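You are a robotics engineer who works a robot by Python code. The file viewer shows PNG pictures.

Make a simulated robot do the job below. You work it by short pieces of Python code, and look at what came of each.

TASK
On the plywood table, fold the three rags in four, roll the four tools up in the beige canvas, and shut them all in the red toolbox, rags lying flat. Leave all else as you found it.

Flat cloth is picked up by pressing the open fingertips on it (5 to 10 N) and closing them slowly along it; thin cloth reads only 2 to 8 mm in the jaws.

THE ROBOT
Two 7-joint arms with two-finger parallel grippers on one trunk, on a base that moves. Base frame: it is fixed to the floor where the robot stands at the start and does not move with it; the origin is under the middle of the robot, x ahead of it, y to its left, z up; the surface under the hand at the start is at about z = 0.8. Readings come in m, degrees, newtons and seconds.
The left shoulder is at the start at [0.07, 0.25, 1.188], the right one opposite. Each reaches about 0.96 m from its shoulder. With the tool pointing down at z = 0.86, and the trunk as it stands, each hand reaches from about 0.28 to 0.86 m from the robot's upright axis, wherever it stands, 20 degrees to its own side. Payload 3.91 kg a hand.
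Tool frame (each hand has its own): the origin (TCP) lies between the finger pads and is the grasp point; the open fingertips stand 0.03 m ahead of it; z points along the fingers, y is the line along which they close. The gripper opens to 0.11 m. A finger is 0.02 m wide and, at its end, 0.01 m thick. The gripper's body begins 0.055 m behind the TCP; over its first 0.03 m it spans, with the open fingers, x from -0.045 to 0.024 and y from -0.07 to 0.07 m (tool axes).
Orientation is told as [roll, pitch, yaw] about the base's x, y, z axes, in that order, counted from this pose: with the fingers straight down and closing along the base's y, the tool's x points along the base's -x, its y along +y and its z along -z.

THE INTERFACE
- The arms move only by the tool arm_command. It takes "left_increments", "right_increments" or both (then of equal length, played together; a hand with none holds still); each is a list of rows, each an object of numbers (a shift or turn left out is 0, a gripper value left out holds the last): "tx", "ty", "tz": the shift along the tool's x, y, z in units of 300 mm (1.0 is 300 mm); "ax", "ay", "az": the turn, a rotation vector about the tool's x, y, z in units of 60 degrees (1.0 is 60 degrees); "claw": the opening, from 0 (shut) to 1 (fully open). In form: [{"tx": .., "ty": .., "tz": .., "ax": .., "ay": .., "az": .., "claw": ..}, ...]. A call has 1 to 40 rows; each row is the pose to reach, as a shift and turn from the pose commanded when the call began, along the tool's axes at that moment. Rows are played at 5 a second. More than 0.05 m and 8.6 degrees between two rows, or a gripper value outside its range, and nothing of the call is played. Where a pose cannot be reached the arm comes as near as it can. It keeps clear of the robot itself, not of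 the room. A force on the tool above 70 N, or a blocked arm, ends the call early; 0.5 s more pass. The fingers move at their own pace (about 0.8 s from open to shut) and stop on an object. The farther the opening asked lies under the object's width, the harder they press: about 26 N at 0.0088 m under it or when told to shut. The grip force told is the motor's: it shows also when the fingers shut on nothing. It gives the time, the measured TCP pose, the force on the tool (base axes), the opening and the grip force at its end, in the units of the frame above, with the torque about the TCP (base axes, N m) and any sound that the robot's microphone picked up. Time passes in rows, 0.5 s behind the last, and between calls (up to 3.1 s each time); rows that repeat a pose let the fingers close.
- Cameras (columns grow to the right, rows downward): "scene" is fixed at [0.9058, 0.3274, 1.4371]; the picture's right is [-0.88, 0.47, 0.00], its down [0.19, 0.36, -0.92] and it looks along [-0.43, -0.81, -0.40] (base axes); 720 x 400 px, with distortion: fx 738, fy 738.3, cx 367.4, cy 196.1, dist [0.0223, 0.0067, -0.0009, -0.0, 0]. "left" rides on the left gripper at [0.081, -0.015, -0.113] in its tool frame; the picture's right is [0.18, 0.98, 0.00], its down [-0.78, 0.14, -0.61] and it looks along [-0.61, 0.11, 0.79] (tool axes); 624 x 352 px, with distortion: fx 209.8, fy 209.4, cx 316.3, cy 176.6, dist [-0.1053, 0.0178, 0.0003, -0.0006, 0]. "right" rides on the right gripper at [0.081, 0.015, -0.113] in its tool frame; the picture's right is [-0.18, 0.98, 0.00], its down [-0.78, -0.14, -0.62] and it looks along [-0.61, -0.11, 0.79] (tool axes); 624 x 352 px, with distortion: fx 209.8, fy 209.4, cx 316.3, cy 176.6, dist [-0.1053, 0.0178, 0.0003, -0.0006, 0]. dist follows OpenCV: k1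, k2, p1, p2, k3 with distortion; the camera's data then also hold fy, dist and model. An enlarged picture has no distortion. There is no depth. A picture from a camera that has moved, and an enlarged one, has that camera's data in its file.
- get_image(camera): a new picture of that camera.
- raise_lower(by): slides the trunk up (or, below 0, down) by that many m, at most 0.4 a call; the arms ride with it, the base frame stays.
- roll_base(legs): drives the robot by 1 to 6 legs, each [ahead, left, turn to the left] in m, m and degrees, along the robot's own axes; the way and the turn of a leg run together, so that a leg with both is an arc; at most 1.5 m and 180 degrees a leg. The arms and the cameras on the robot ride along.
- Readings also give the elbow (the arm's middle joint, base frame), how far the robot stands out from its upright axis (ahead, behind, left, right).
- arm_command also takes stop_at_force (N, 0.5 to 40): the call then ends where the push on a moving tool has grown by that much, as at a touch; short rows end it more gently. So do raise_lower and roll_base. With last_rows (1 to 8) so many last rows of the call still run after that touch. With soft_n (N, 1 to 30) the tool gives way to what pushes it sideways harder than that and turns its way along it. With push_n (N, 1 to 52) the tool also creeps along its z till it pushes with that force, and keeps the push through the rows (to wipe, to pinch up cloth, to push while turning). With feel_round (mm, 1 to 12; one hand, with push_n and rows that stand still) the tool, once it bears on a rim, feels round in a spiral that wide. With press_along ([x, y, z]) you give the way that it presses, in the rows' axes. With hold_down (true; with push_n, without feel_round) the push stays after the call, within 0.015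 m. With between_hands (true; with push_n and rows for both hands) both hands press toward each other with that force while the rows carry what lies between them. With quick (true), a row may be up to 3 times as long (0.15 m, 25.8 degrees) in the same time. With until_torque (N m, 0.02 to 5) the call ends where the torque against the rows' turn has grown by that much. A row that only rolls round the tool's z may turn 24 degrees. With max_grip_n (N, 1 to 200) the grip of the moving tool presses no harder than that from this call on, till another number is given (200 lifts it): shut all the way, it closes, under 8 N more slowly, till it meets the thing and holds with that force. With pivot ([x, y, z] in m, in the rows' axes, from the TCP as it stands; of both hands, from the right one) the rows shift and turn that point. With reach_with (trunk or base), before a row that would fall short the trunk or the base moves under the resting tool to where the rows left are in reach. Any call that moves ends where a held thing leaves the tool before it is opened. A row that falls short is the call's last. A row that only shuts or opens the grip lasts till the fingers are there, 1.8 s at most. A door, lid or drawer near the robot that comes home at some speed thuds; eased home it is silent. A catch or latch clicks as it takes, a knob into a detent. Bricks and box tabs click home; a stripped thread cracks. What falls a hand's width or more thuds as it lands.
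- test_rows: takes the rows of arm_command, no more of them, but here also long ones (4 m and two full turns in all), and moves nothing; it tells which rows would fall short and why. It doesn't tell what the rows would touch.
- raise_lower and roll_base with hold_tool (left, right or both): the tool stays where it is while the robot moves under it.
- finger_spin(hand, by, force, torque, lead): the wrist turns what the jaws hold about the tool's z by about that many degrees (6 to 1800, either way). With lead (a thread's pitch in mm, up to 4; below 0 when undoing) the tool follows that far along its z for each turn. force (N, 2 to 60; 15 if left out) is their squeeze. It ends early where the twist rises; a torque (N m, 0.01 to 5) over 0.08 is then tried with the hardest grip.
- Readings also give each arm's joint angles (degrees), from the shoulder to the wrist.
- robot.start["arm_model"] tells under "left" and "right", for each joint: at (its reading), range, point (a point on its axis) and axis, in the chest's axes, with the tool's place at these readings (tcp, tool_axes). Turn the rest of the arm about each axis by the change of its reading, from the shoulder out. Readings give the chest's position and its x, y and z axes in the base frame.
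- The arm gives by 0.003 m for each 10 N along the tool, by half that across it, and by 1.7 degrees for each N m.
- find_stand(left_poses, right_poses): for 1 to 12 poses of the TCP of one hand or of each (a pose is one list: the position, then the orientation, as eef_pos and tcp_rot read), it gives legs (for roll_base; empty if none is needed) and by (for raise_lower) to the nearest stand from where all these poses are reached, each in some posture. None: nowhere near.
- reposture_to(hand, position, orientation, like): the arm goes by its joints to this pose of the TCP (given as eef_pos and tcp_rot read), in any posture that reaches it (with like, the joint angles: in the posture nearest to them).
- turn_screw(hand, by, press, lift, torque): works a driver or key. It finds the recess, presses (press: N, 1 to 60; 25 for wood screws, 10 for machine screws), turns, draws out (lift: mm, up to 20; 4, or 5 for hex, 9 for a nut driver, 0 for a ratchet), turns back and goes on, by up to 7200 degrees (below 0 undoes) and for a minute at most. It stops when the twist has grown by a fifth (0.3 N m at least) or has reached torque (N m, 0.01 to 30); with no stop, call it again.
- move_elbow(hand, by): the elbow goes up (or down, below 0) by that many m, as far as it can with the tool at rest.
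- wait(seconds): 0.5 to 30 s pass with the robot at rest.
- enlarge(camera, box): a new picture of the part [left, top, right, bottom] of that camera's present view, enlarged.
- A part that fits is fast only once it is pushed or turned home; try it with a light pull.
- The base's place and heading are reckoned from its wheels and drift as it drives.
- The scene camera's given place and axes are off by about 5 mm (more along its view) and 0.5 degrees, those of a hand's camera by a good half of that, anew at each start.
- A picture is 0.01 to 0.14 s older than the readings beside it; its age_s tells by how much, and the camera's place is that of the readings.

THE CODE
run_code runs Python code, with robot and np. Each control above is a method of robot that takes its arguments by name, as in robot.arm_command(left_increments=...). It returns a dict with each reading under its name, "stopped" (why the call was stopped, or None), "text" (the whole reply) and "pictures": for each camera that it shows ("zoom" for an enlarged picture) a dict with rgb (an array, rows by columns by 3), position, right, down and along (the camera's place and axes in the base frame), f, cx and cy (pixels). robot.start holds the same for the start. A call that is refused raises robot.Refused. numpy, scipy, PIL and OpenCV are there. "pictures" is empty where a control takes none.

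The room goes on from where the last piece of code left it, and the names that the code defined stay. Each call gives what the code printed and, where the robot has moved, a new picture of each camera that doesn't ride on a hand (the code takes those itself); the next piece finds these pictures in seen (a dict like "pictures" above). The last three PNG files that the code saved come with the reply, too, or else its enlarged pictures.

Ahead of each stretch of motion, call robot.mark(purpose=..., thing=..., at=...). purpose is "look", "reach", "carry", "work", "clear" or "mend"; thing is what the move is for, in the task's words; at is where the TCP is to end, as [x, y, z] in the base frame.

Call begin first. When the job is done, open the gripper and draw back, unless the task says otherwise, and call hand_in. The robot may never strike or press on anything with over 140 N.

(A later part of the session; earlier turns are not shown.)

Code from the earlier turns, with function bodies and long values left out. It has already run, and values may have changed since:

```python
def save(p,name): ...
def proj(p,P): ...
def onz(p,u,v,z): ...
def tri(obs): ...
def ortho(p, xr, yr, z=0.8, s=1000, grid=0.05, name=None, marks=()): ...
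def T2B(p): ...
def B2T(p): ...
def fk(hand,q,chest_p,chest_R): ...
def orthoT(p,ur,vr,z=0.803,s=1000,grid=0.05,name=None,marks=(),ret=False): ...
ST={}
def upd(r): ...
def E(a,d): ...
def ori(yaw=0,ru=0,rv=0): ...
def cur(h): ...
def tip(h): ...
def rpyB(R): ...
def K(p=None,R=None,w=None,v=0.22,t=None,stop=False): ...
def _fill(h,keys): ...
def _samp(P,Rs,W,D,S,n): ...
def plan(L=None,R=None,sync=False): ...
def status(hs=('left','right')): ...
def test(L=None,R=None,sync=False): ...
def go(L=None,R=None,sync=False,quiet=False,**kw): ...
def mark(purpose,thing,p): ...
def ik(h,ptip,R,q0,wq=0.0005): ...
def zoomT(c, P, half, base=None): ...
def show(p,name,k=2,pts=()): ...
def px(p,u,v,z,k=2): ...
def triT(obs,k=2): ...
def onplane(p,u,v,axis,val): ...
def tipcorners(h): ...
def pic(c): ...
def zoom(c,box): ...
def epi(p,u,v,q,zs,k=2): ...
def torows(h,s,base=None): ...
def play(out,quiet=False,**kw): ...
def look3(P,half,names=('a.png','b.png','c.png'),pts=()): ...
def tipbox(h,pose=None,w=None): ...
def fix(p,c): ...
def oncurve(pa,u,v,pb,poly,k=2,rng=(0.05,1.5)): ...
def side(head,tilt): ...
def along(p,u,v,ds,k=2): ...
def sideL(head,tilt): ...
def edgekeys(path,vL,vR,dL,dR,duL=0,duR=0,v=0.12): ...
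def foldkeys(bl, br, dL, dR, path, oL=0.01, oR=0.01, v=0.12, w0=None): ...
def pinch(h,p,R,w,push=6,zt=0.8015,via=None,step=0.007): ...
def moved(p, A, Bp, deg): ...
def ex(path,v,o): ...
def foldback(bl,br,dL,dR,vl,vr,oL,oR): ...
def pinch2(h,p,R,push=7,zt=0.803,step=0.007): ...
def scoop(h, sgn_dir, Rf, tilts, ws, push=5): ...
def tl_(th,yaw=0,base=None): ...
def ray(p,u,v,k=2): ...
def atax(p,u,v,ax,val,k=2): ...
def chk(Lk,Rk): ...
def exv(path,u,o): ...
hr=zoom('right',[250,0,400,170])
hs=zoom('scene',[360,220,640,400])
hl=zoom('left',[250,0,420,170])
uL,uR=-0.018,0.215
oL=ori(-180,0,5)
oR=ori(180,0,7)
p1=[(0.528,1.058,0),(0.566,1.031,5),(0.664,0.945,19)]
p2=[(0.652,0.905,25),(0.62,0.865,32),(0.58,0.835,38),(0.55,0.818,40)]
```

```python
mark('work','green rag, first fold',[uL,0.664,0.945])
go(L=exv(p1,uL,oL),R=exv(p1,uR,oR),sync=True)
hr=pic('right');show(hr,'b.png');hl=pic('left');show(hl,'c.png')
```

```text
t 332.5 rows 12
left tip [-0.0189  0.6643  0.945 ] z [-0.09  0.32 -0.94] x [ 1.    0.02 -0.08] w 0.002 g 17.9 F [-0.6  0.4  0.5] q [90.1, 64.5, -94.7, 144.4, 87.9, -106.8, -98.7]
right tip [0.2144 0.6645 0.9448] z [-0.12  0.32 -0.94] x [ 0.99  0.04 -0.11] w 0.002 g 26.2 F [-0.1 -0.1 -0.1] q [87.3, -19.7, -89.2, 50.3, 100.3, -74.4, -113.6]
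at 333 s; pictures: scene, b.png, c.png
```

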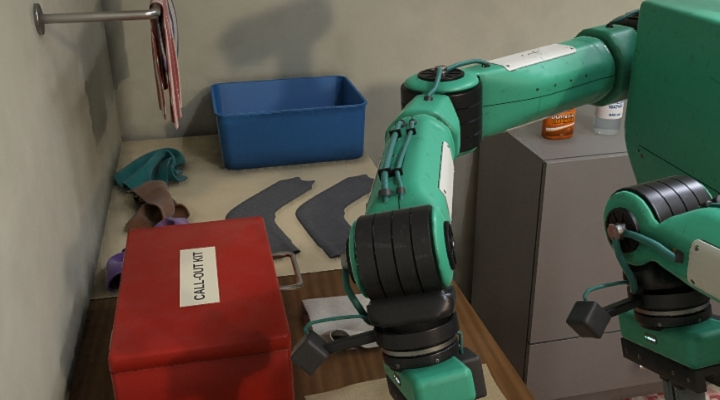

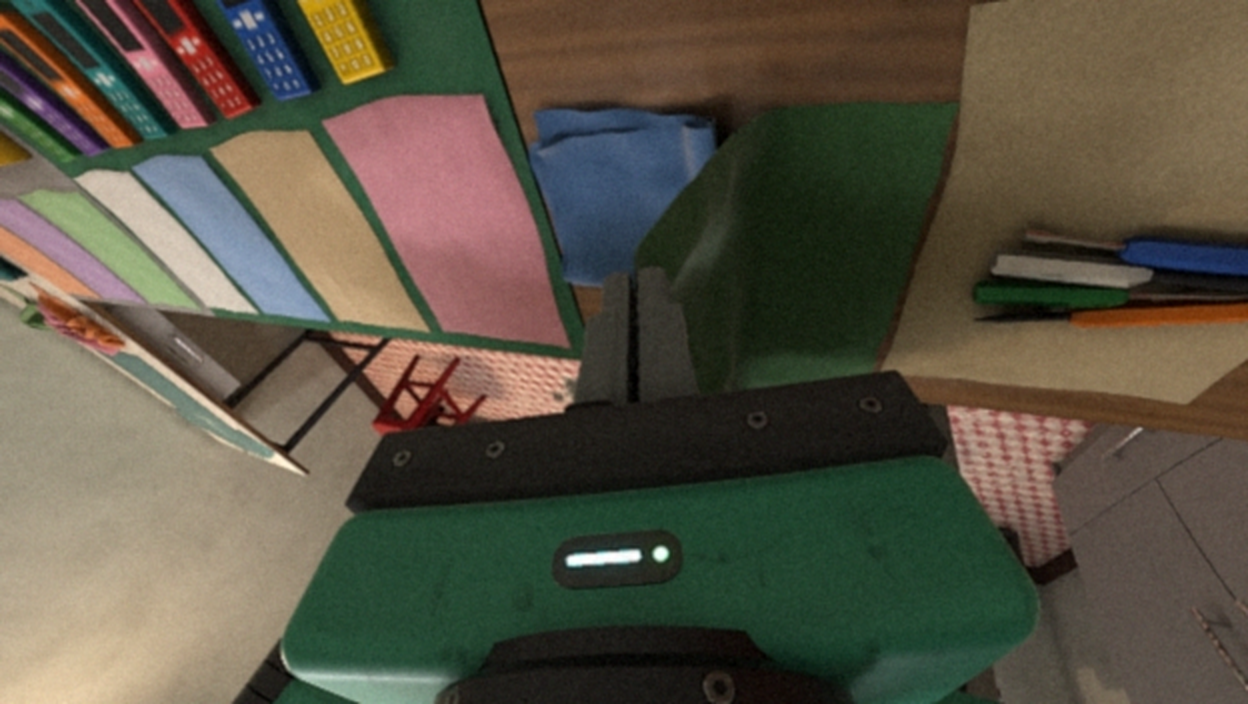

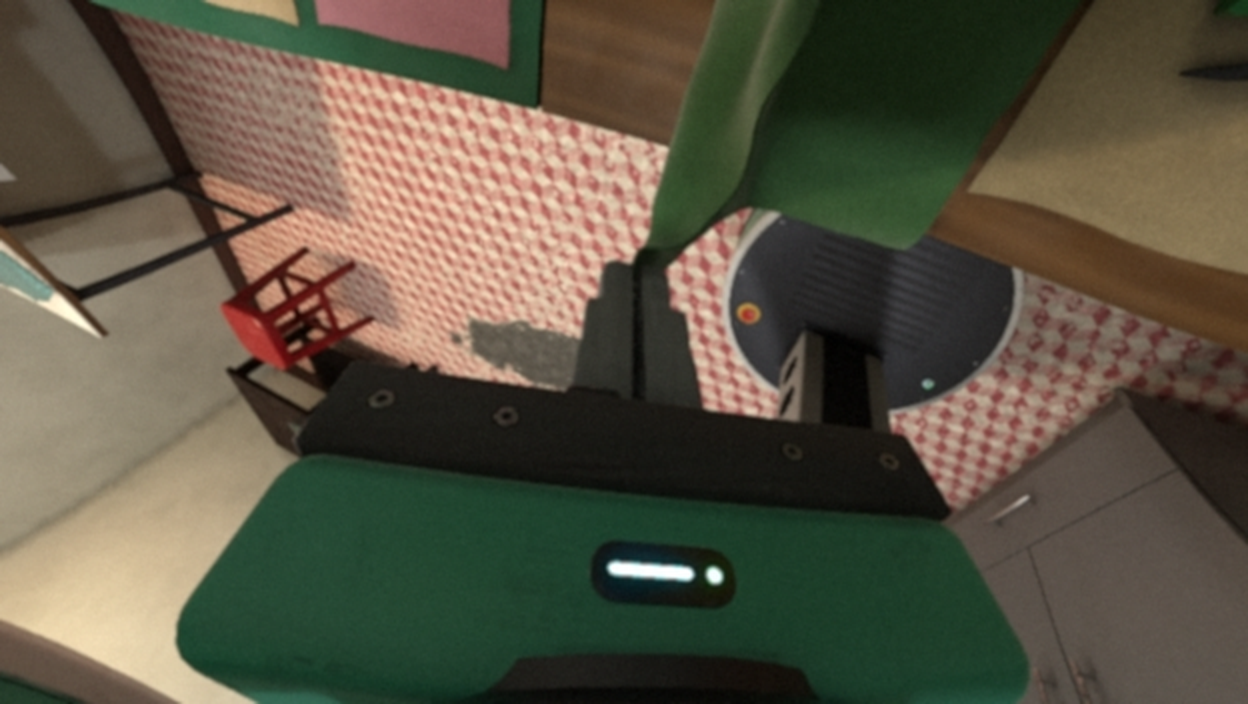

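```python
print('far corner',px(hr,957,102,0.802),'far edge',px(hr,850,102,0.802),px(hr,775,112,0.805),'bottom edge',px(hr,930,200,0.802),px(hr,877,365,0.802))
print('near',px(hl,932,228,0.802),px(hl,908,247,0.797),px(hl,830,225,0.797),px(hl,750,207,0.803),'bottom edge',px(hl,1080,0,0.802),px(hl,1000,115,0.802))
print('table edge',px(hl,540,106,0.7995),px(hl,665,145,0.7995),px(hl,935,238,0.7995),px(hl,1240,340,0.7995))
zr=zoom('right',[285,105,350,165]);im=(255*(zr['rgb']/255.)**0.55).astype(np.uint8);show(dict(zr,rgb=im),'b.png')
zl=zoom('left',[285,95,350,155]);im=(255*(zl['rgb']/255.)**0.55).astype(np.uint8);show(dict(zl,rgb=im),'c.png')
```

```text
far corner [0.239  0.5326 0.802 ] far edge [0.2402 0.5853 0.802 ] [0.2375 0.6246 0.805 ] bottom edge [0.1842 0.5323 0.802 ] [0.0394 0.5327 0.802 ]
near [-0.0006  0.5271  0.802 ] [-0.0179  0.5314  0.797 ] [-0.0215  0.5819  0.797 ] [-0.0251  0.6341  0.803 ] bottom edge [0.1144 0.5271 0.802 ] [0.0649 0.529  0.802 ]
table edge [-0.0018  0.7898  0.7995] [-0.0046  0.6987  0.7995] [-0.0062  0.5211  0.7995] [0.     0.331  0.7995]
at 333 s; pictures: b.png, c.png
```

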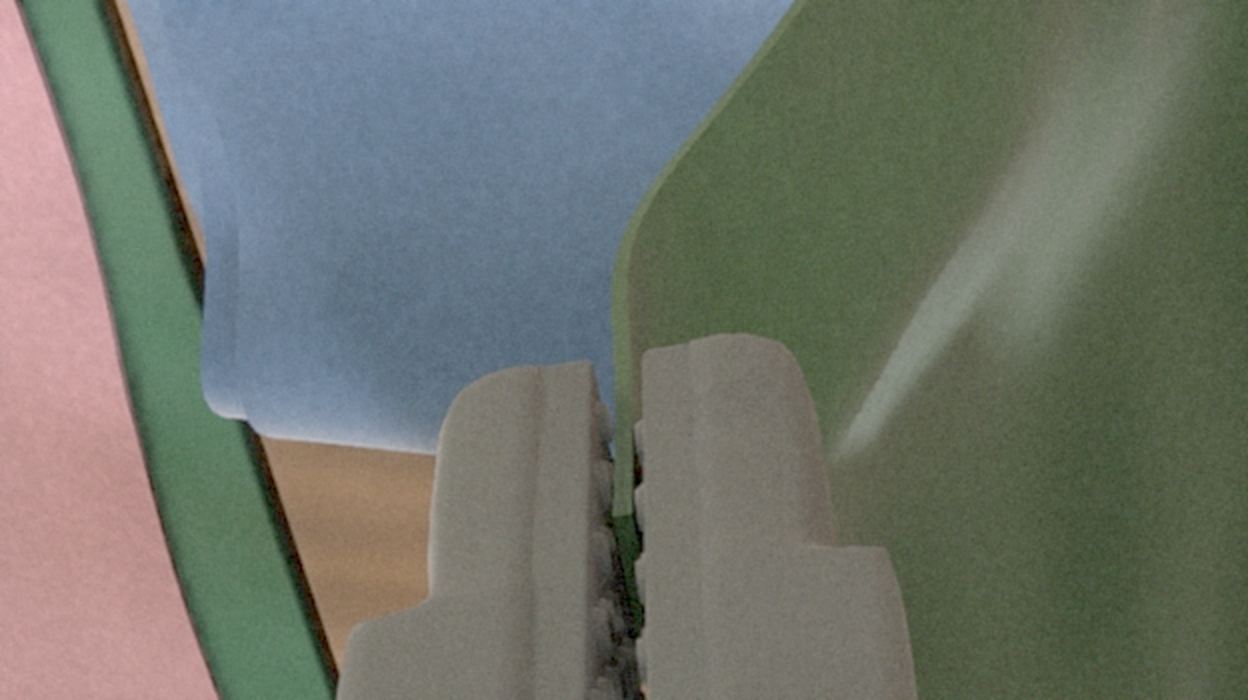

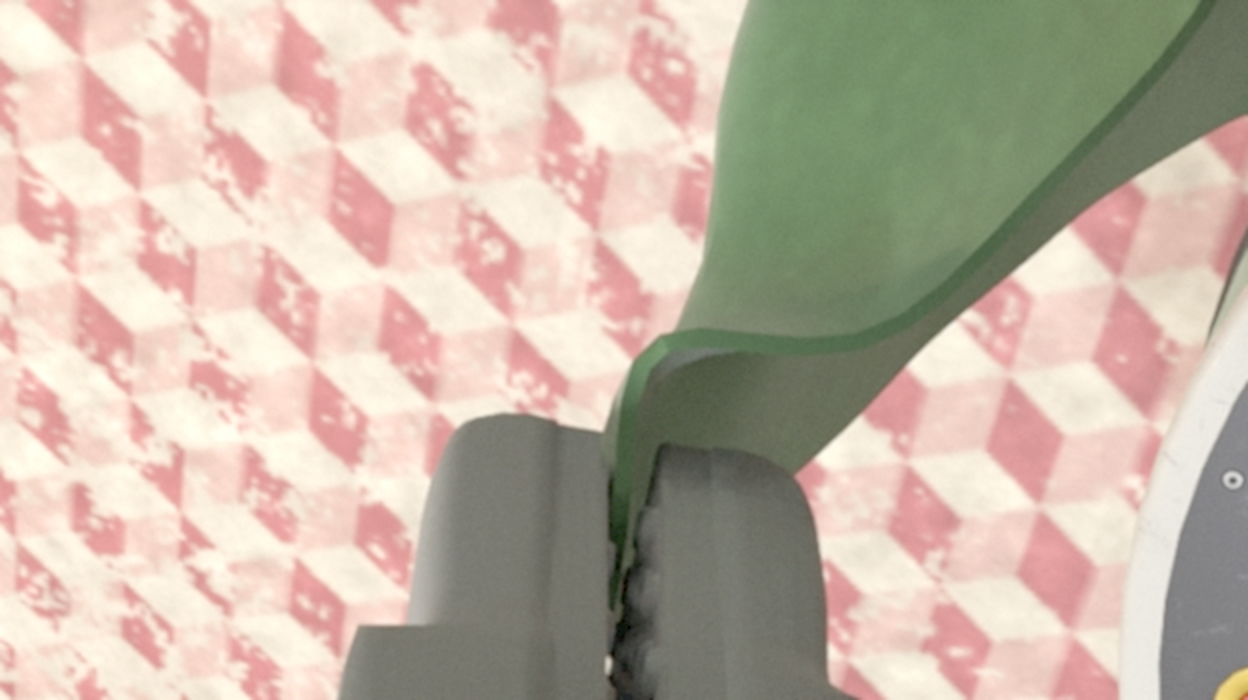

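```python
p2=[(0.655,0.905,25),(0.626,0.865,32),(0.586,0.835,38),(0.556,0.817,40)]
Lk=exv(p2,-0.018,oL);Rk=exv(p2,0.22,oR)
test(L=Lk,R=Rk,sync=True)
mark('work','green rag, first fold',Lk[-1]['p'])
go(L=Lk,R=Rk,sync=True)
hr=zoom('right',[170,20,450,200]);show(hr,'b.png');hl=zoom('left',[190,0,470,200]);show(hl,'c.png')
```

```text
10 rows: every row is in reach
t 335.8 rows 10
left tip [-0.0179  0.5559  0.8172] z [-0.09  0.64 -0.77] x [ 1.    0.06 -0.07] w 0.002 g 17.9 F [-1.1  0.4  0.5] q [87.1, 22.5, -121.8, 126.7, 84.9, -101.9, -69.5]
right tip [0.2212 0.5563 0.8169] z [-0.12  0.64 -0.76] x [ 0.99  0.07 -0.09] w 0.002 g 25.6 F [-0.1 -0.   0.1] q [68.9, 5.4, -88.1, 73.8, 95.8, -51.0, -124.3]
at 336 s; pictures: scene, b.png, c.png
```

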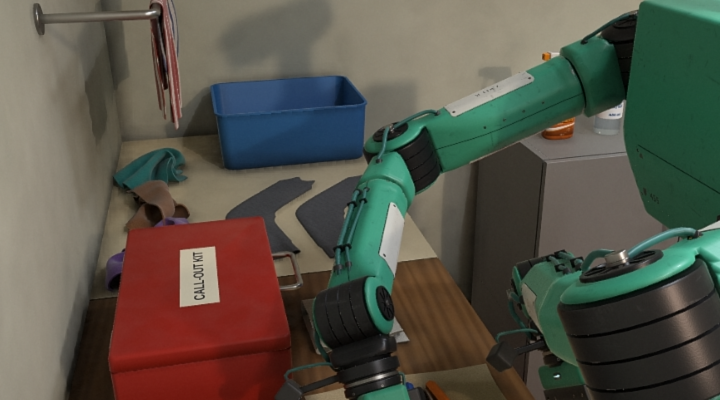

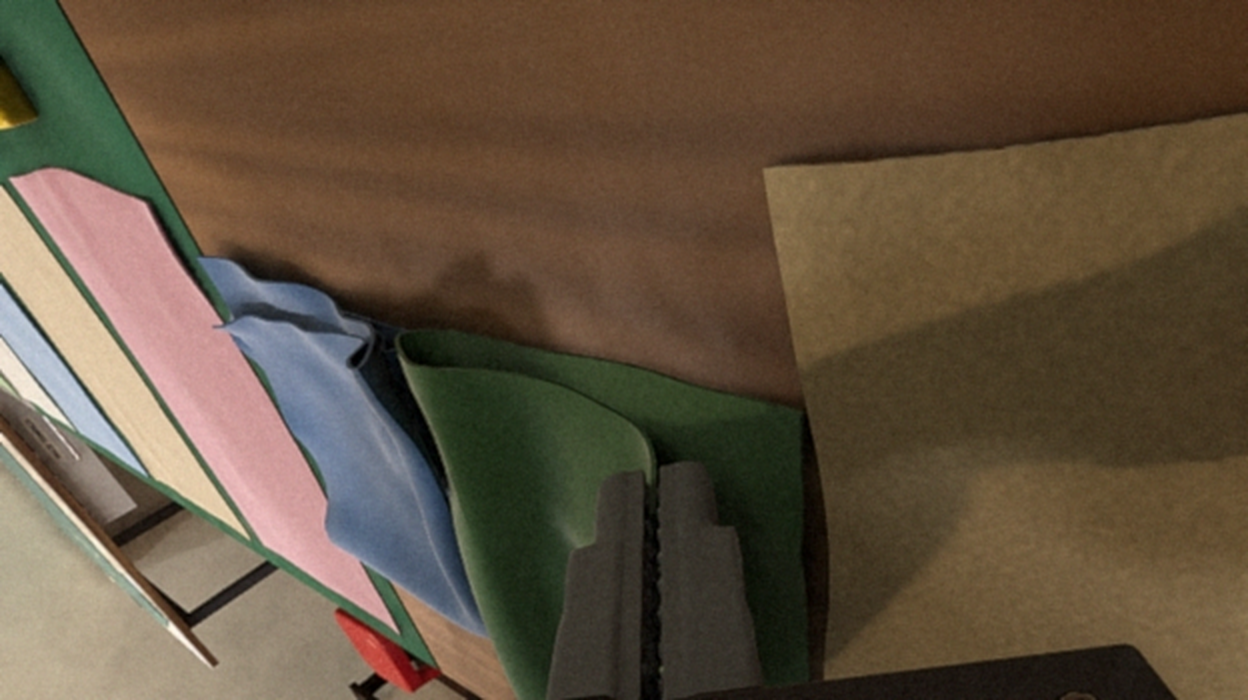

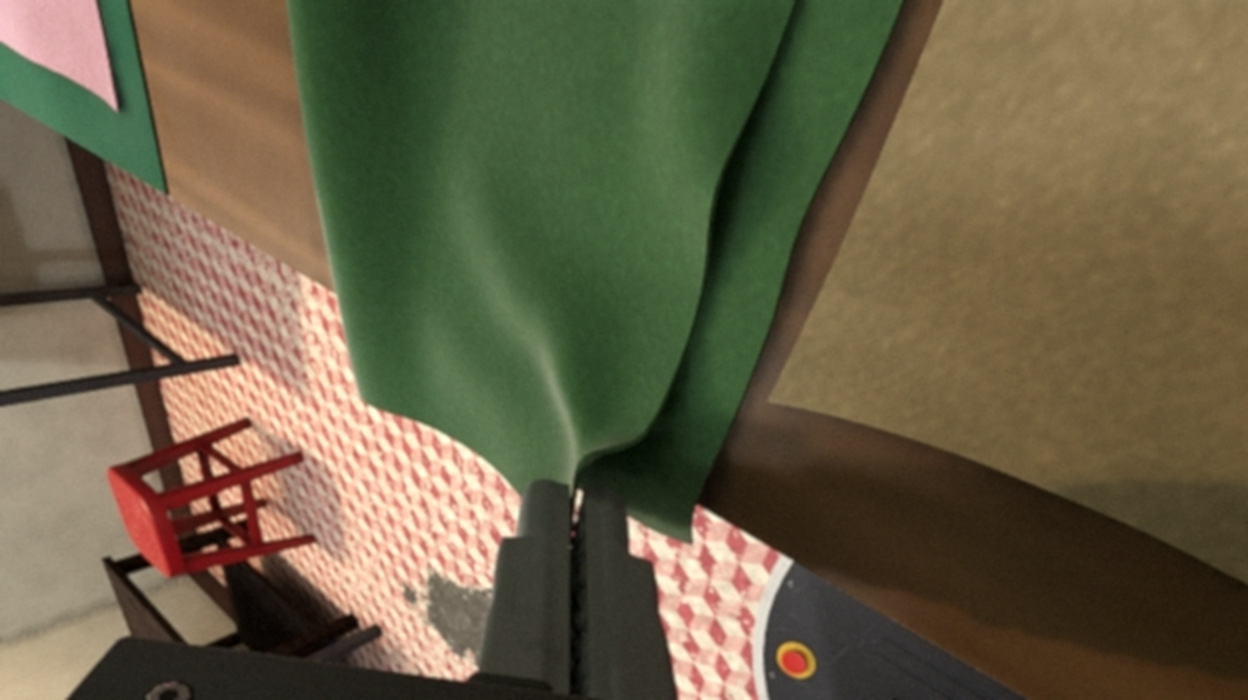

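```python
tl,tr=tip('left'),tip('right')
mark('clear','green rag',[-0.018,0.52,0.92])
go(L=[K(tl+[0,-0.003,0.005],w=0.032,t=0.6,stop=True),K(tl+[0,-0.036,0.016],v=0.08)],R=[K(tr+[0.002,-0.003,0.006],w=0.032,t=0.6,stop=True),K(tr+[0.002,-0.036,0.018],v=0.08)],sync=True)
hr=zoom('right',[130,0,410,200]);show(hr,'b.png');hl=zoom('left',[150,0,430,200]);show(hl,'c.png')
```

```text
t 338.1 rows 6
left tip [-0.0176  0.5208  0.8329] z [-0.09  0.64 -0.76] x [ 1.    0.06 -0.07] w 0.0318 g 0.0 F [-1.3  0.5  0.3] q [90.4, 16.0, -121.2, 124.7, 91.3, -100.1, -67.6]
right tip [0.2226 0.5209 0.835 ] z [-0.12  0.64 -0.76] x [ 0.99  0.07 -0.09] w 0.0315 g 0.0 F [-0.4  0.2  0.4] q [70.1, 10.5, -87.0, 79.1, 96.5, -52.5, -123.7]
at 338 s; pictures: scene, b.png, c.png
```

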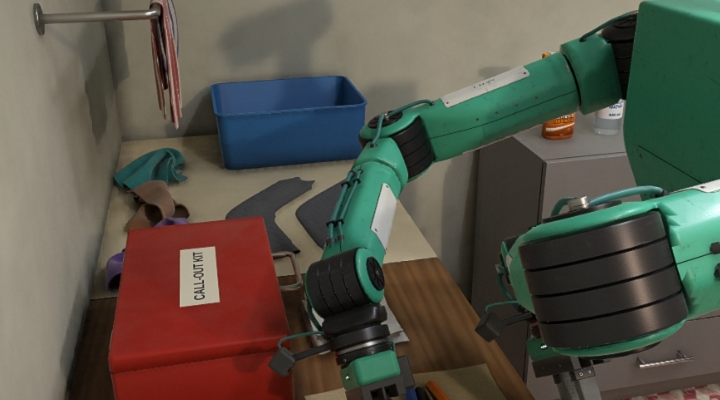

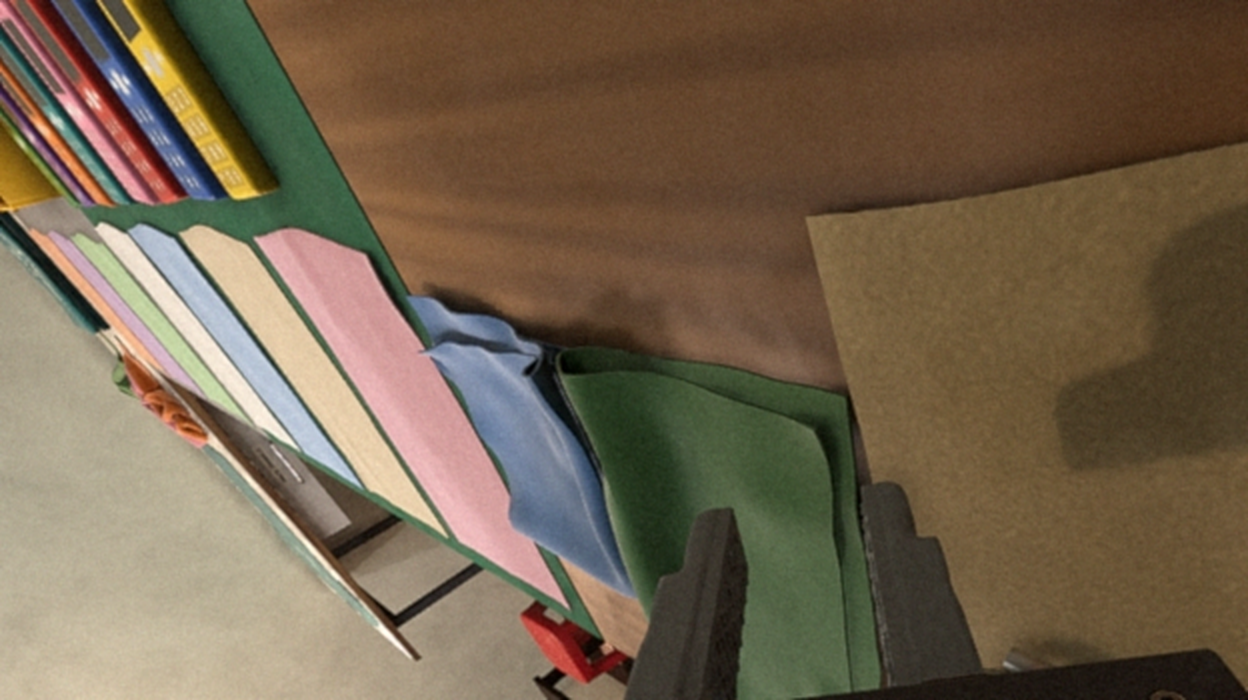

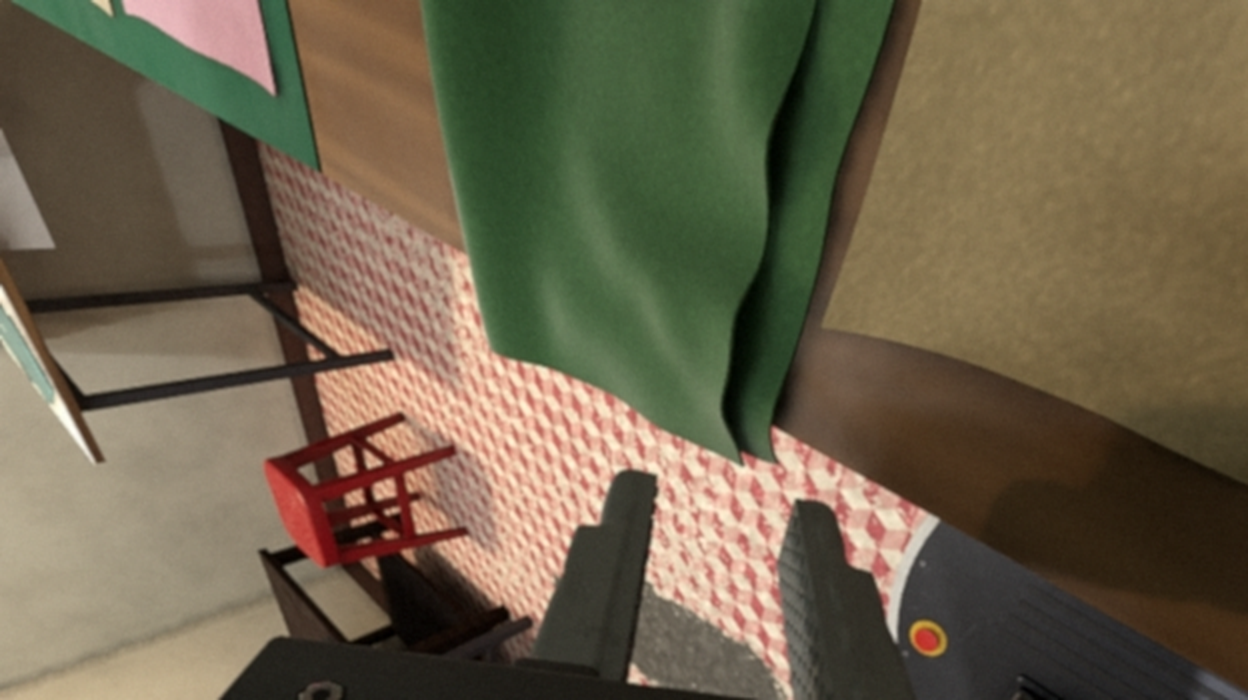

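```python
print([px(hl,*q).round(3) for q in [(495,352,0.805),(620,398,0.8),(742,464,0.797),(776,462,0.795),(440,100,0.81)]])
mark('reach','green rag, overhanging end',[-0.058,0.6,0.805])
r=upd(robot.raise_lower(by=0.09));print(r['stopped']);status()
Lk=[K([-0.015,0.57,0.90],ori(-135,15,-6)),K([-0.03,0.60,0.865],tl_(28),w=0.045),K([-0.052,0.60,0.83],tl_(54),w=0.05),K([-0.058,0.60,0.80],tl_(66),v=0.1)]
Rk=[K([0.17,0.42,0.94],side(135,36)),K([0.07,0.31,0.93],side(88,30),w=0.038)]
test(L=Lk,R=Rk)
test(L=Lk+[K([-0.005,0.6,0.794],tl_(68)),K([0.0,0.6,0.825],tl_(68)),K([0.04,0.6,0.88],tl_(38)),K([0.11,0.6,0.905],tl_(2)),K([0.215,0.6,0.821],tl_(-45))],R=Rk)
q=ST['left_joint angles']
for k in Lk:
    q,e,el=ik('left',k['p'],k['R'],q);print('L',q,e,el)
```

```text
[array([-0.032,  0.658,  0.805]), array([-0.024,  0.595,  0.8  ]), array([-0.023,  0.544,  0.797]), array([-0.018,  0.533,  0.795]), array([0.04 , 0.671, 0.81 ])]
None
left tip [-0.0165  0.5213  0.9223] z [-0.09  0.64 -0.76] x [ 1.    0.06 -0.07] w 0.0318 g 0.0 F [-1.1  0.4  0.4] q [90.3, 16.0, -121.4, 124.6, 91.1, -99.9, -67.7]
right tip [0.2237 0.5212 0.9242] z [-0.12  0.64 -0.76] x [ 0.99  0.07 -0.09] w 0.0315 g 0.1 F [0.  0.  0.2] q [70.4, 10.4, -87.7, 78.9, 97.1, -52.0, -123.9]
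23 rows: left hand would fall short: row 11, 12, 13, 14, 15, 16, 17, 18, 19, 20, 21, 22, 23 (row 11: joint 4 at its end (1 is at the shoulder); short by 0.003 m and 3.0 degrees; another posture of the arm reaches the last pose; with reach_with the robot looks for a place from which the rows are in reach)
44 rows: left hand would fall short: row 11, 12, 13, 14, 15, 16, 17, 18, 19, 20, 21, 22, 23, 24, 25, 26, 27 (row 11: joint 4 at its end (1 is at the shoulder); short by 0.008 m and 8.0 degrees; another posture of the arm reaches the last pose; with reach_with the robot looks for a place from which the rows are in reach)
L [  85.2   42.6 -119.5  140.9   59.1  -89.1  -31.5] 0.0 [0.03  0.858 1.228]
L [  61.1   62.9 -118.4  144.     7.9  -77.    11.1] 0.0273 [-0.105  0.949  1.16 ]
L [  43.1   57.9 -128.8  139.   -41.9  -93.1   24.4] 0.0 [-0.129  0.932  1.09 ]
L [  36.8   52.3 -130.3  127.9  -56.   -99.7   30.2] 0.0 [-0.131  0.908  1.05 ]
at 340 s; pictures: scene
```

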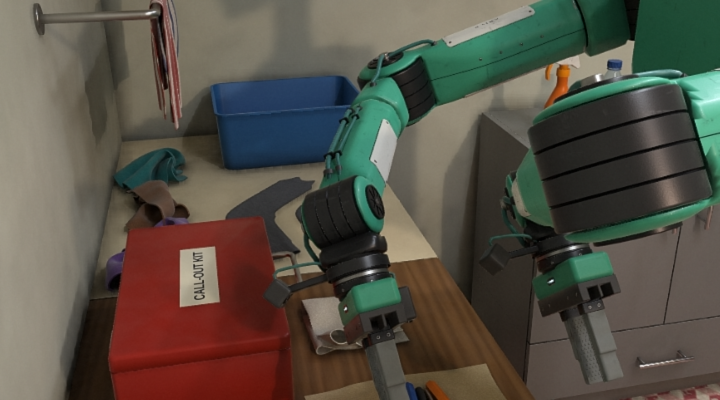

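```python
cp0=list(ST['chest position']);print(cp0)
path=[K([-0.015,0.57,0.90],ori(-135,15,-6)),K([-0.03,0.60,0.865],tl_(28)),K([-0.052,0.60,0.83],tl_(54)),K([-0.058,0.60,0.80],tl_(66)),K([0.0,0.6,0.825],tl_(68)),K([0.01,0.6,0.85],tl_(55)),K([0.04,0.6,0.88],tl_(38)),K([0.07,0.6,0.9],tl_(20)),K([0.11,0.6,0.905],tl_(2)),K([0.215,0.6,0.821],tl_(-45)),K([0.25,0.6,0.829],tl_(-45))]
for dz in (0.04,0.07,0.10):
    ST['chest position']=[cp0[0],cp0[1],cp0[2]+dz];q=ST['left_joint angles'];print(dz)
    for k in path:
        q,e,el=ik('left',k['p'],k['R'],q);print('  ',q,e,el)
ST['chest position']=cp0
```

```text
[0.0058, -0.2188, 1.2646]
0.04
   [  80.6   41.6 -122.   137.2   53.4  -87.   -31.3] 0.0 [0.03  0.853 1.243]
   [  59.    61.8 -121.7  143.     2.4  -77.2   14.1] 0.0 [-0.105  0.946  1.189]
   [  42.1   54.6 -129.9  132.5  -41.9  -92.    28.7] 0.0 [-0.12   0.918  1.114]
   [  35.7   48.9 -130.9  120.9  -54.6  -99.2   34.7] 0.0 [-0.125  0.892  1.073]
   [  42.1   50.9 -128.4  123.   -50.9  -94.9   33. ] 0.0 [-0.106  0.902  1.099]
   [  49.9   56.1 -126.8  133.   -34.5  -86.6   26.7] 0.0 [-0.101  0.924  1.142]
   [  64.    60.3 -121.6  138.9   -2.1  -75.7   15.9] 0.0 [-0.087  0.94   1.201]
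   [  76.4   60.  -115.5  134.6   35.9  -68.5    0.2] 0.0 [-0.066  0.938  1.245]
   [  80.7   55.1 -109.3  120.3   68.8  -69.3  -19.4] 0.0 [-0.034  0.918  1.258]
   [  65.2   22.1  -95.4   45.7  102.2 -104.5  -65.3] 0.0001 [0.067 0.732 1.144]
   [  66.5   14.9  -96.    30.7  101.3 -107.5  -73.1] 0.0 [0.082 0.683 1.146]
0.07
   [  77.4   40.7 -123.5  134.1   49.7  -85.2  -31.2] 0.0 [0.03  0.848 1.254]
   [  55.7   60.2 -121.6  138.7   -0.4  -75.2   15.5] 0.0 [-0.103  0.939  1.204]
   [  39.7   52.8 -128.7  127.4  -42.3  -90.3   31. ] 0.0 [-0.122  0.91   1.13 ]
   [  33.5   47.  -129.4  115.5  -54.3  -97.7   37.3] 0.0 [-0.129  0.883  1.09 ]
   [  39.6   49.  -127.3  117.8  -51.2  -93.6   35.5] 0.0 [-0.109  0.892  1.114]
   [  47.2   54.2 -126.1  128.2  -35.7  -85.3   28.9] 0.0 [-0.101  0.916  1.157]
   [  60.9   58.5 -122.   134.8   -5.1  -74.1   17.8] 0.0 [-0.084  0.933  1.215]
   [  73.6   58.4 -117.1  131.5   32.1  -66.3    1.9] 0.0 [-0.061  0.932  1.261]
   [  78.3   53.7 -111.1  117.8   66.1  -66.5  -18.8] 0.0 [-0.029  0.912  1.276]
   [  62.6   18.9  -94.7   39.1  100.  -103.4  -68.9] 0.0002 [0.065 0.71  1.155]
   [  63.8    9.1  -95.7   18.6   98.8 -106.6  -79.8] 0.0001 [0.08  0.643 1.156]
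0.1
   [  74.4   39.7 -124.8  130.7   46.5  -83.2  -31.2] 0.0 [0.029 0.843 1.267]
   [  52.6   58.4 -121.3  134.3   -2.7  -73.1   16.9] 0.0 [-0.102  0.933  1.219]
   [  37.4   51.  -127.4  122.3  -42.6  -88.6   33.2] 0.0 [-0.124  0.902  1.146]
   [  31.2   45.  -128.   110.   -54.   -96.    39.9] 0.0 [-0.133  0.873  1.106]
   [  37.1   46.9 -126.   112.3  -51.4  -92.3   38. ] 0.0 [-0.112  0.882  1.129]
   [  44.6   52.2 -125.2  123.2  -36.7  -83.8   31.1] 0.0 [-0.102  0.907  1.172]
   [  57.9   56.6 -122.1  130.5   -7.7  -72.5   19.8] 0.0 [-0.081  0.925  1.23 ]
   [  70.8   56.6 -118.4  128.1   28.6  -64.1    3.7] 0.0 [-0.055  0.925  1.277]
   [  76.    52.2 -112.6  115.    63.7  -63.6  -18.3] 0.0 [-0.024  0.905  1.293]
   [  60.    14.7  -93.4   30.1   97.2 -102.6  -73.8] 0.0002 [0.063 0.682 1.167]
   [  61.3    3.2  -94.7    6.2   95.7 -104.8  -86.5] 0.007 [0.074 0.602 1.17 ]
at 340 s; pictures: none, as the robot has not moved
```

```python
r=upd(robot.raise_lower(by=0.055));print(r['stopped'])
Lk=[K([-0.012,0.57,0.92],ori(-135,15,-6)),K([-0.028,0.60,0.865],tl_(28),w=0.045),K([-0.052,0.60,0.83],tl_(54),w=0.05),K([-0.058,0.60,0.80],tl_(66),v=0.1)]
Rk=[K([0.17,0.42,0.965],side(135,36)),K([0.07,0.31,0.93],side(88,30),w=0.038)]
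out=plan(Lk,Rk);n=len(out['left'])
rr=robot.test_rows(**{h+'_increments':torows(h,s) for h,s in out.items()});print(rr['text'])
assert 'every row' in rr['text']
go(L=Lk,R=Rk)
zl=zoomT('left',[-0.01,0.6,0.8],0.08); show(zl,'b.png')
zr=zoomT('right',[-0.01,0.6,0.8],0.08); show(zr,'c.png')
```

```text
None
every row is in reach
t 346.7 rows 23
left tip [-0.0577  0.5998  0.7998] z [ 0.91  0.   -0.41] x [-0.  1.  0.] w 0.0478 g 0.1 F [ 1.1 -1.3  0. ] q [28.0, 51.1, -121.7, 118.3, -57.8, -93.9, 33.0]
right tip [0.0697 0.3105 0.9302] z [ 0.02  0.51 -0.86] x [-0.03 -0.86 -0.51] w 0.0355 g 0.1 F [-0.3  0.2  0.3] q [72.7, 41.8, -104.6, 121.8, 66.8, -45.2, -4.6]
at 347 s; pictures: scene, b.png, c.png
```

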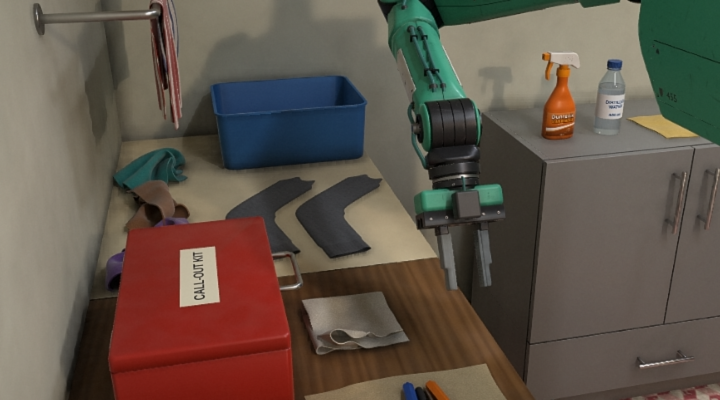

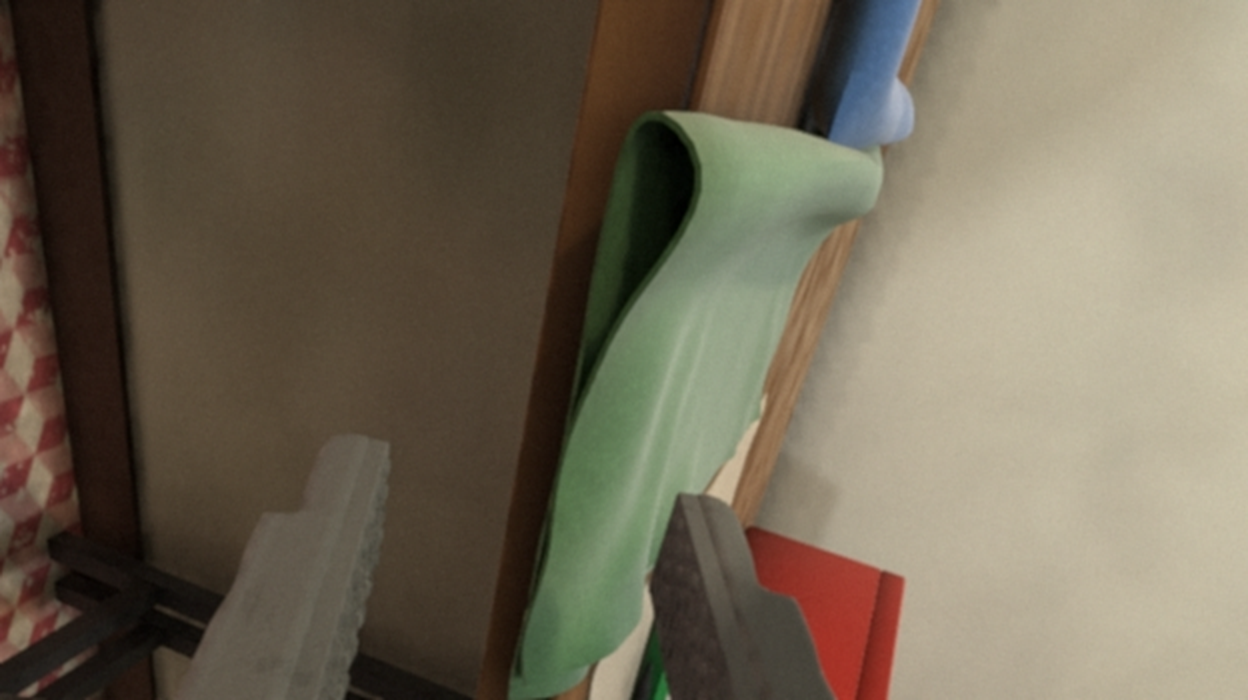

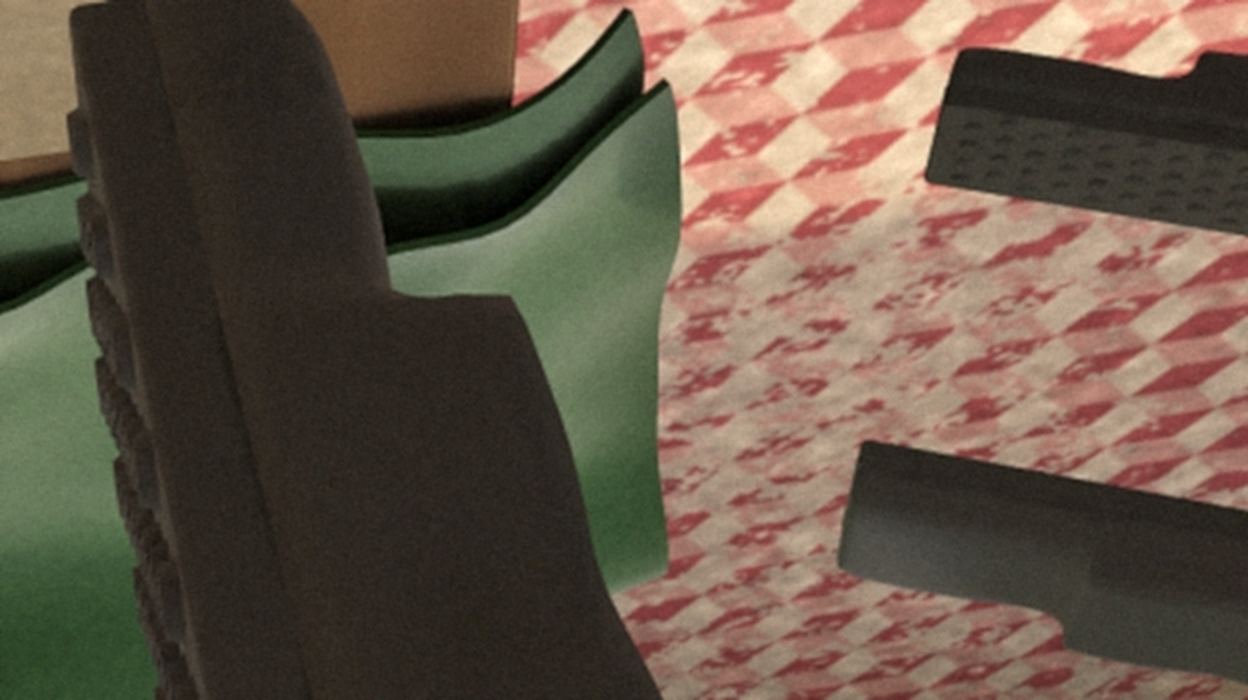

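```python
print('corner',triT([(zl,509,697),(zr,665,82)]))
edge=[(665,82),(680,150),(679,240),(660,310),(656,420),(668,570)]
for q in [(540,600),(560,480),(590,380),(640,290),(695,200)]: print(q,oncurve(zl,*q,zr,edge,rng=(0.1,0.35)))
print('table edge R',px(zr,513,100,0.7995),px(zr,519,5,0.7995))
p,R=cur('left');t=tip('left');w=ST['left_width'];up=t+R[:,1]*w/2; lo=t-R[:,1]*w/2
print('told',up,lo);print('seen R',atax(zr,864,441,1,0.59),atax(zr,926,181,1,0.61),atax(zr,945,103,1,0.59))
for u in (-0.005,-0.01): print(atax(zl,710,5,0,u),atax(zl,597,5,0,u),atax(zl,480,695,0,u),atax(zl,590,695,0,u))
```

```text
corner (array([-0.0181,  0.532 ,  0.7943]), [[9.5, -4.7], [12.8, -22.0]])
(540, 600) (array([-0.0192,  0.5593,  0.7924]), np.float64(1.2))
(560, 480) (array([-0.021 ,  0.5915,  0.7912]), np.float64(0.9))
(590, 380) (array([-0.0203,  0.6142,  0.7926]), np.float64(1.5))
(640, 290) (array([-0.0208,  0.6337,  0.7983]), np.float64(1.0))
(695, 200) (array([-0.0221,  0.6509,  0.8043]), np.float64(0.8))
table edge R [0.0025 0.5296 0.7995] [0.0025 0.5104 0.7995]
told [-0.048   0.5998  0.8216] [-0.0674  0.5997  0.778 ]
seen R [-0.0384  0.59    0.82  ] [-0.0584  0.61    0.775 ] [-0.058   0.59    0.7753]
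[-0.005   0.6776  0.794 ] [-0.005   0.6739  0.7736] [-0.005   0.5117  0.7773] [-0.005   0.5273  0.8079]
[-0.01    0.6777  0.7953] [-0.01    0.674   0.7754] [-0.01   0.516  0.779] [-0.01    0.5313  0.8088]
at 347 s; pictures: none, as the robot has not moved
```

```python
vv=0.598
go(L=[K([-0.032,vv,0.797],tl_(68),w=0.046,v=0.1),K([-0.0055,vv,0.798],tl_(68),v=0.08)],quiet=True)
r=go(L=[K([-0.0065,vv,0.8255],tl_(68),w=0.04,t=1.0)],stop_at_force=6,quiet=True)
assert not r['stopped']
r=go(L=[K([0.002,vv,0.828],tl_(68),w=0.04,t=0.4),K([-0.004,vv,0.813],tl_(66),w=0.0,t=0.7),K(t=0.3)])
zl=zoomT('left',[-0.0,0.6,0.81],0.06); show(zl,'b.png')
zr=zoomT('right',[-0.0,0.6,0.81],0.07); show(zr,'c.png')
```

```text
t 350.8 rows 7
left tip [-0.0034  0.5986  0.8135] z [ 0.91  0.   -0.41] x [-0.  1. -0.] w 0.0027 g 26.0 F [ 0.8 -1.2  0.1] q [33.6, 52.5, -119.0, 119.8, -52.4, -89.0, 31.4]
at 351 s; pictures: scene, b.png, c.png
```

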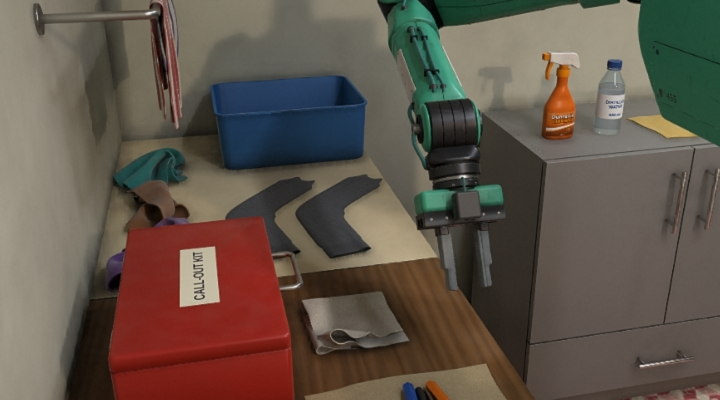

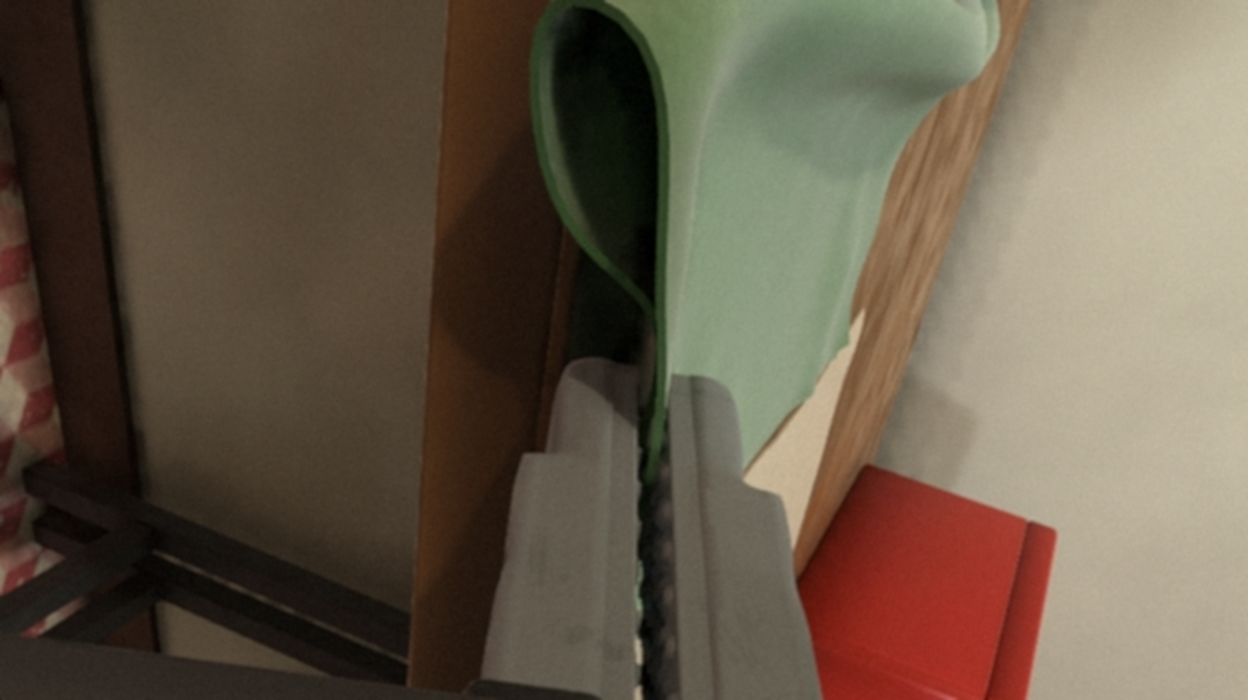

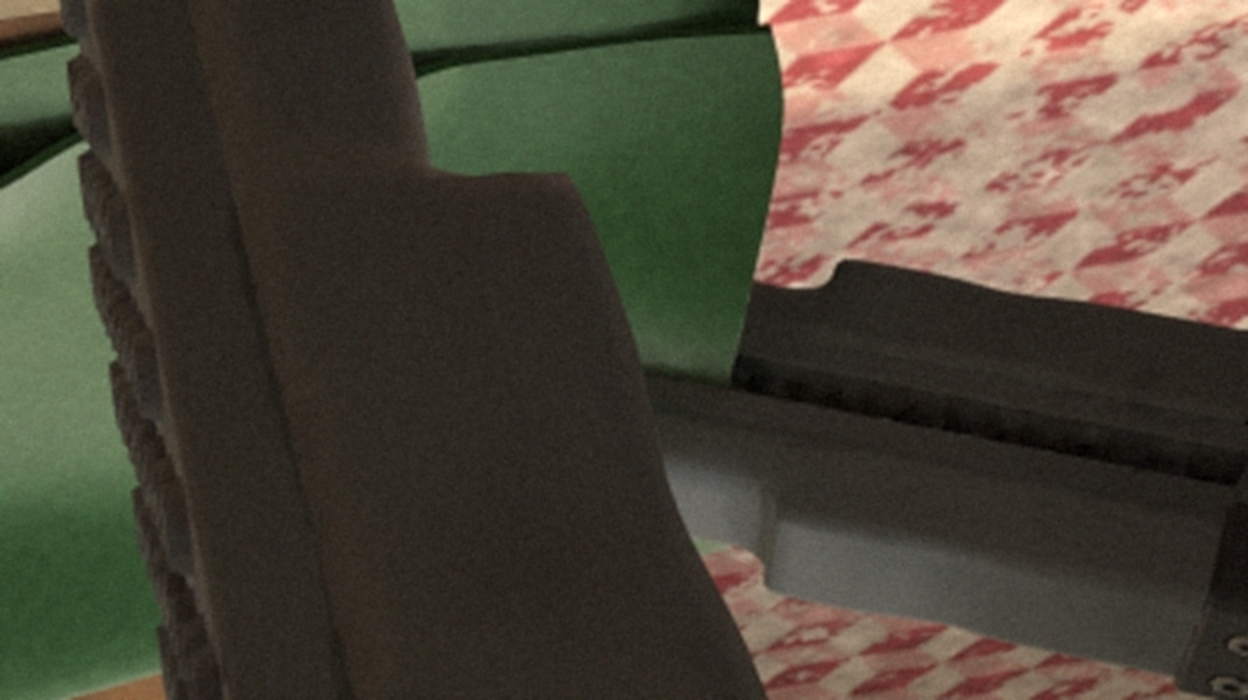

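```python
mark('work','green rag, second fold',[0.215,vv,0.82])
Lk=[K([0.006,vv,0.84],tl_(58),v=0.12),K([0.04,vv,0.88],tl_(38),v=0.12),K([0.11,vv,0.905],tl_(2),v=0.12),K([0.178,vv,0.866],tl_(-28),v=0.12)]
test(L=Lk+[K([0.215,vv,0.822],tl_(-45)),K([0.25,vv,0.829],tl_(-43))])
r=go(L=Lk)
zl=zoomT('left',[0.17,0.6,0.83],0.12); show(zl,'b.png')
zr=zoomT('right',[0.17,0.6,0.83],0.12); show(zr,'c.png')
```

```text
19 rows: every row is in reach
t 354.3 rows 15
left tip [0.1775 0.5964 0.8666] z [-0.47  0.   -0.88] x [0. 1. 0.] w 0.0027 g 26.9 F [-0.   0.5 -0.5] q [72.3, 38.4, -101.1, 81.5, 98.4, -86.2, -47.7]
at 355 s; pictures: scene, b.png, c.png
```

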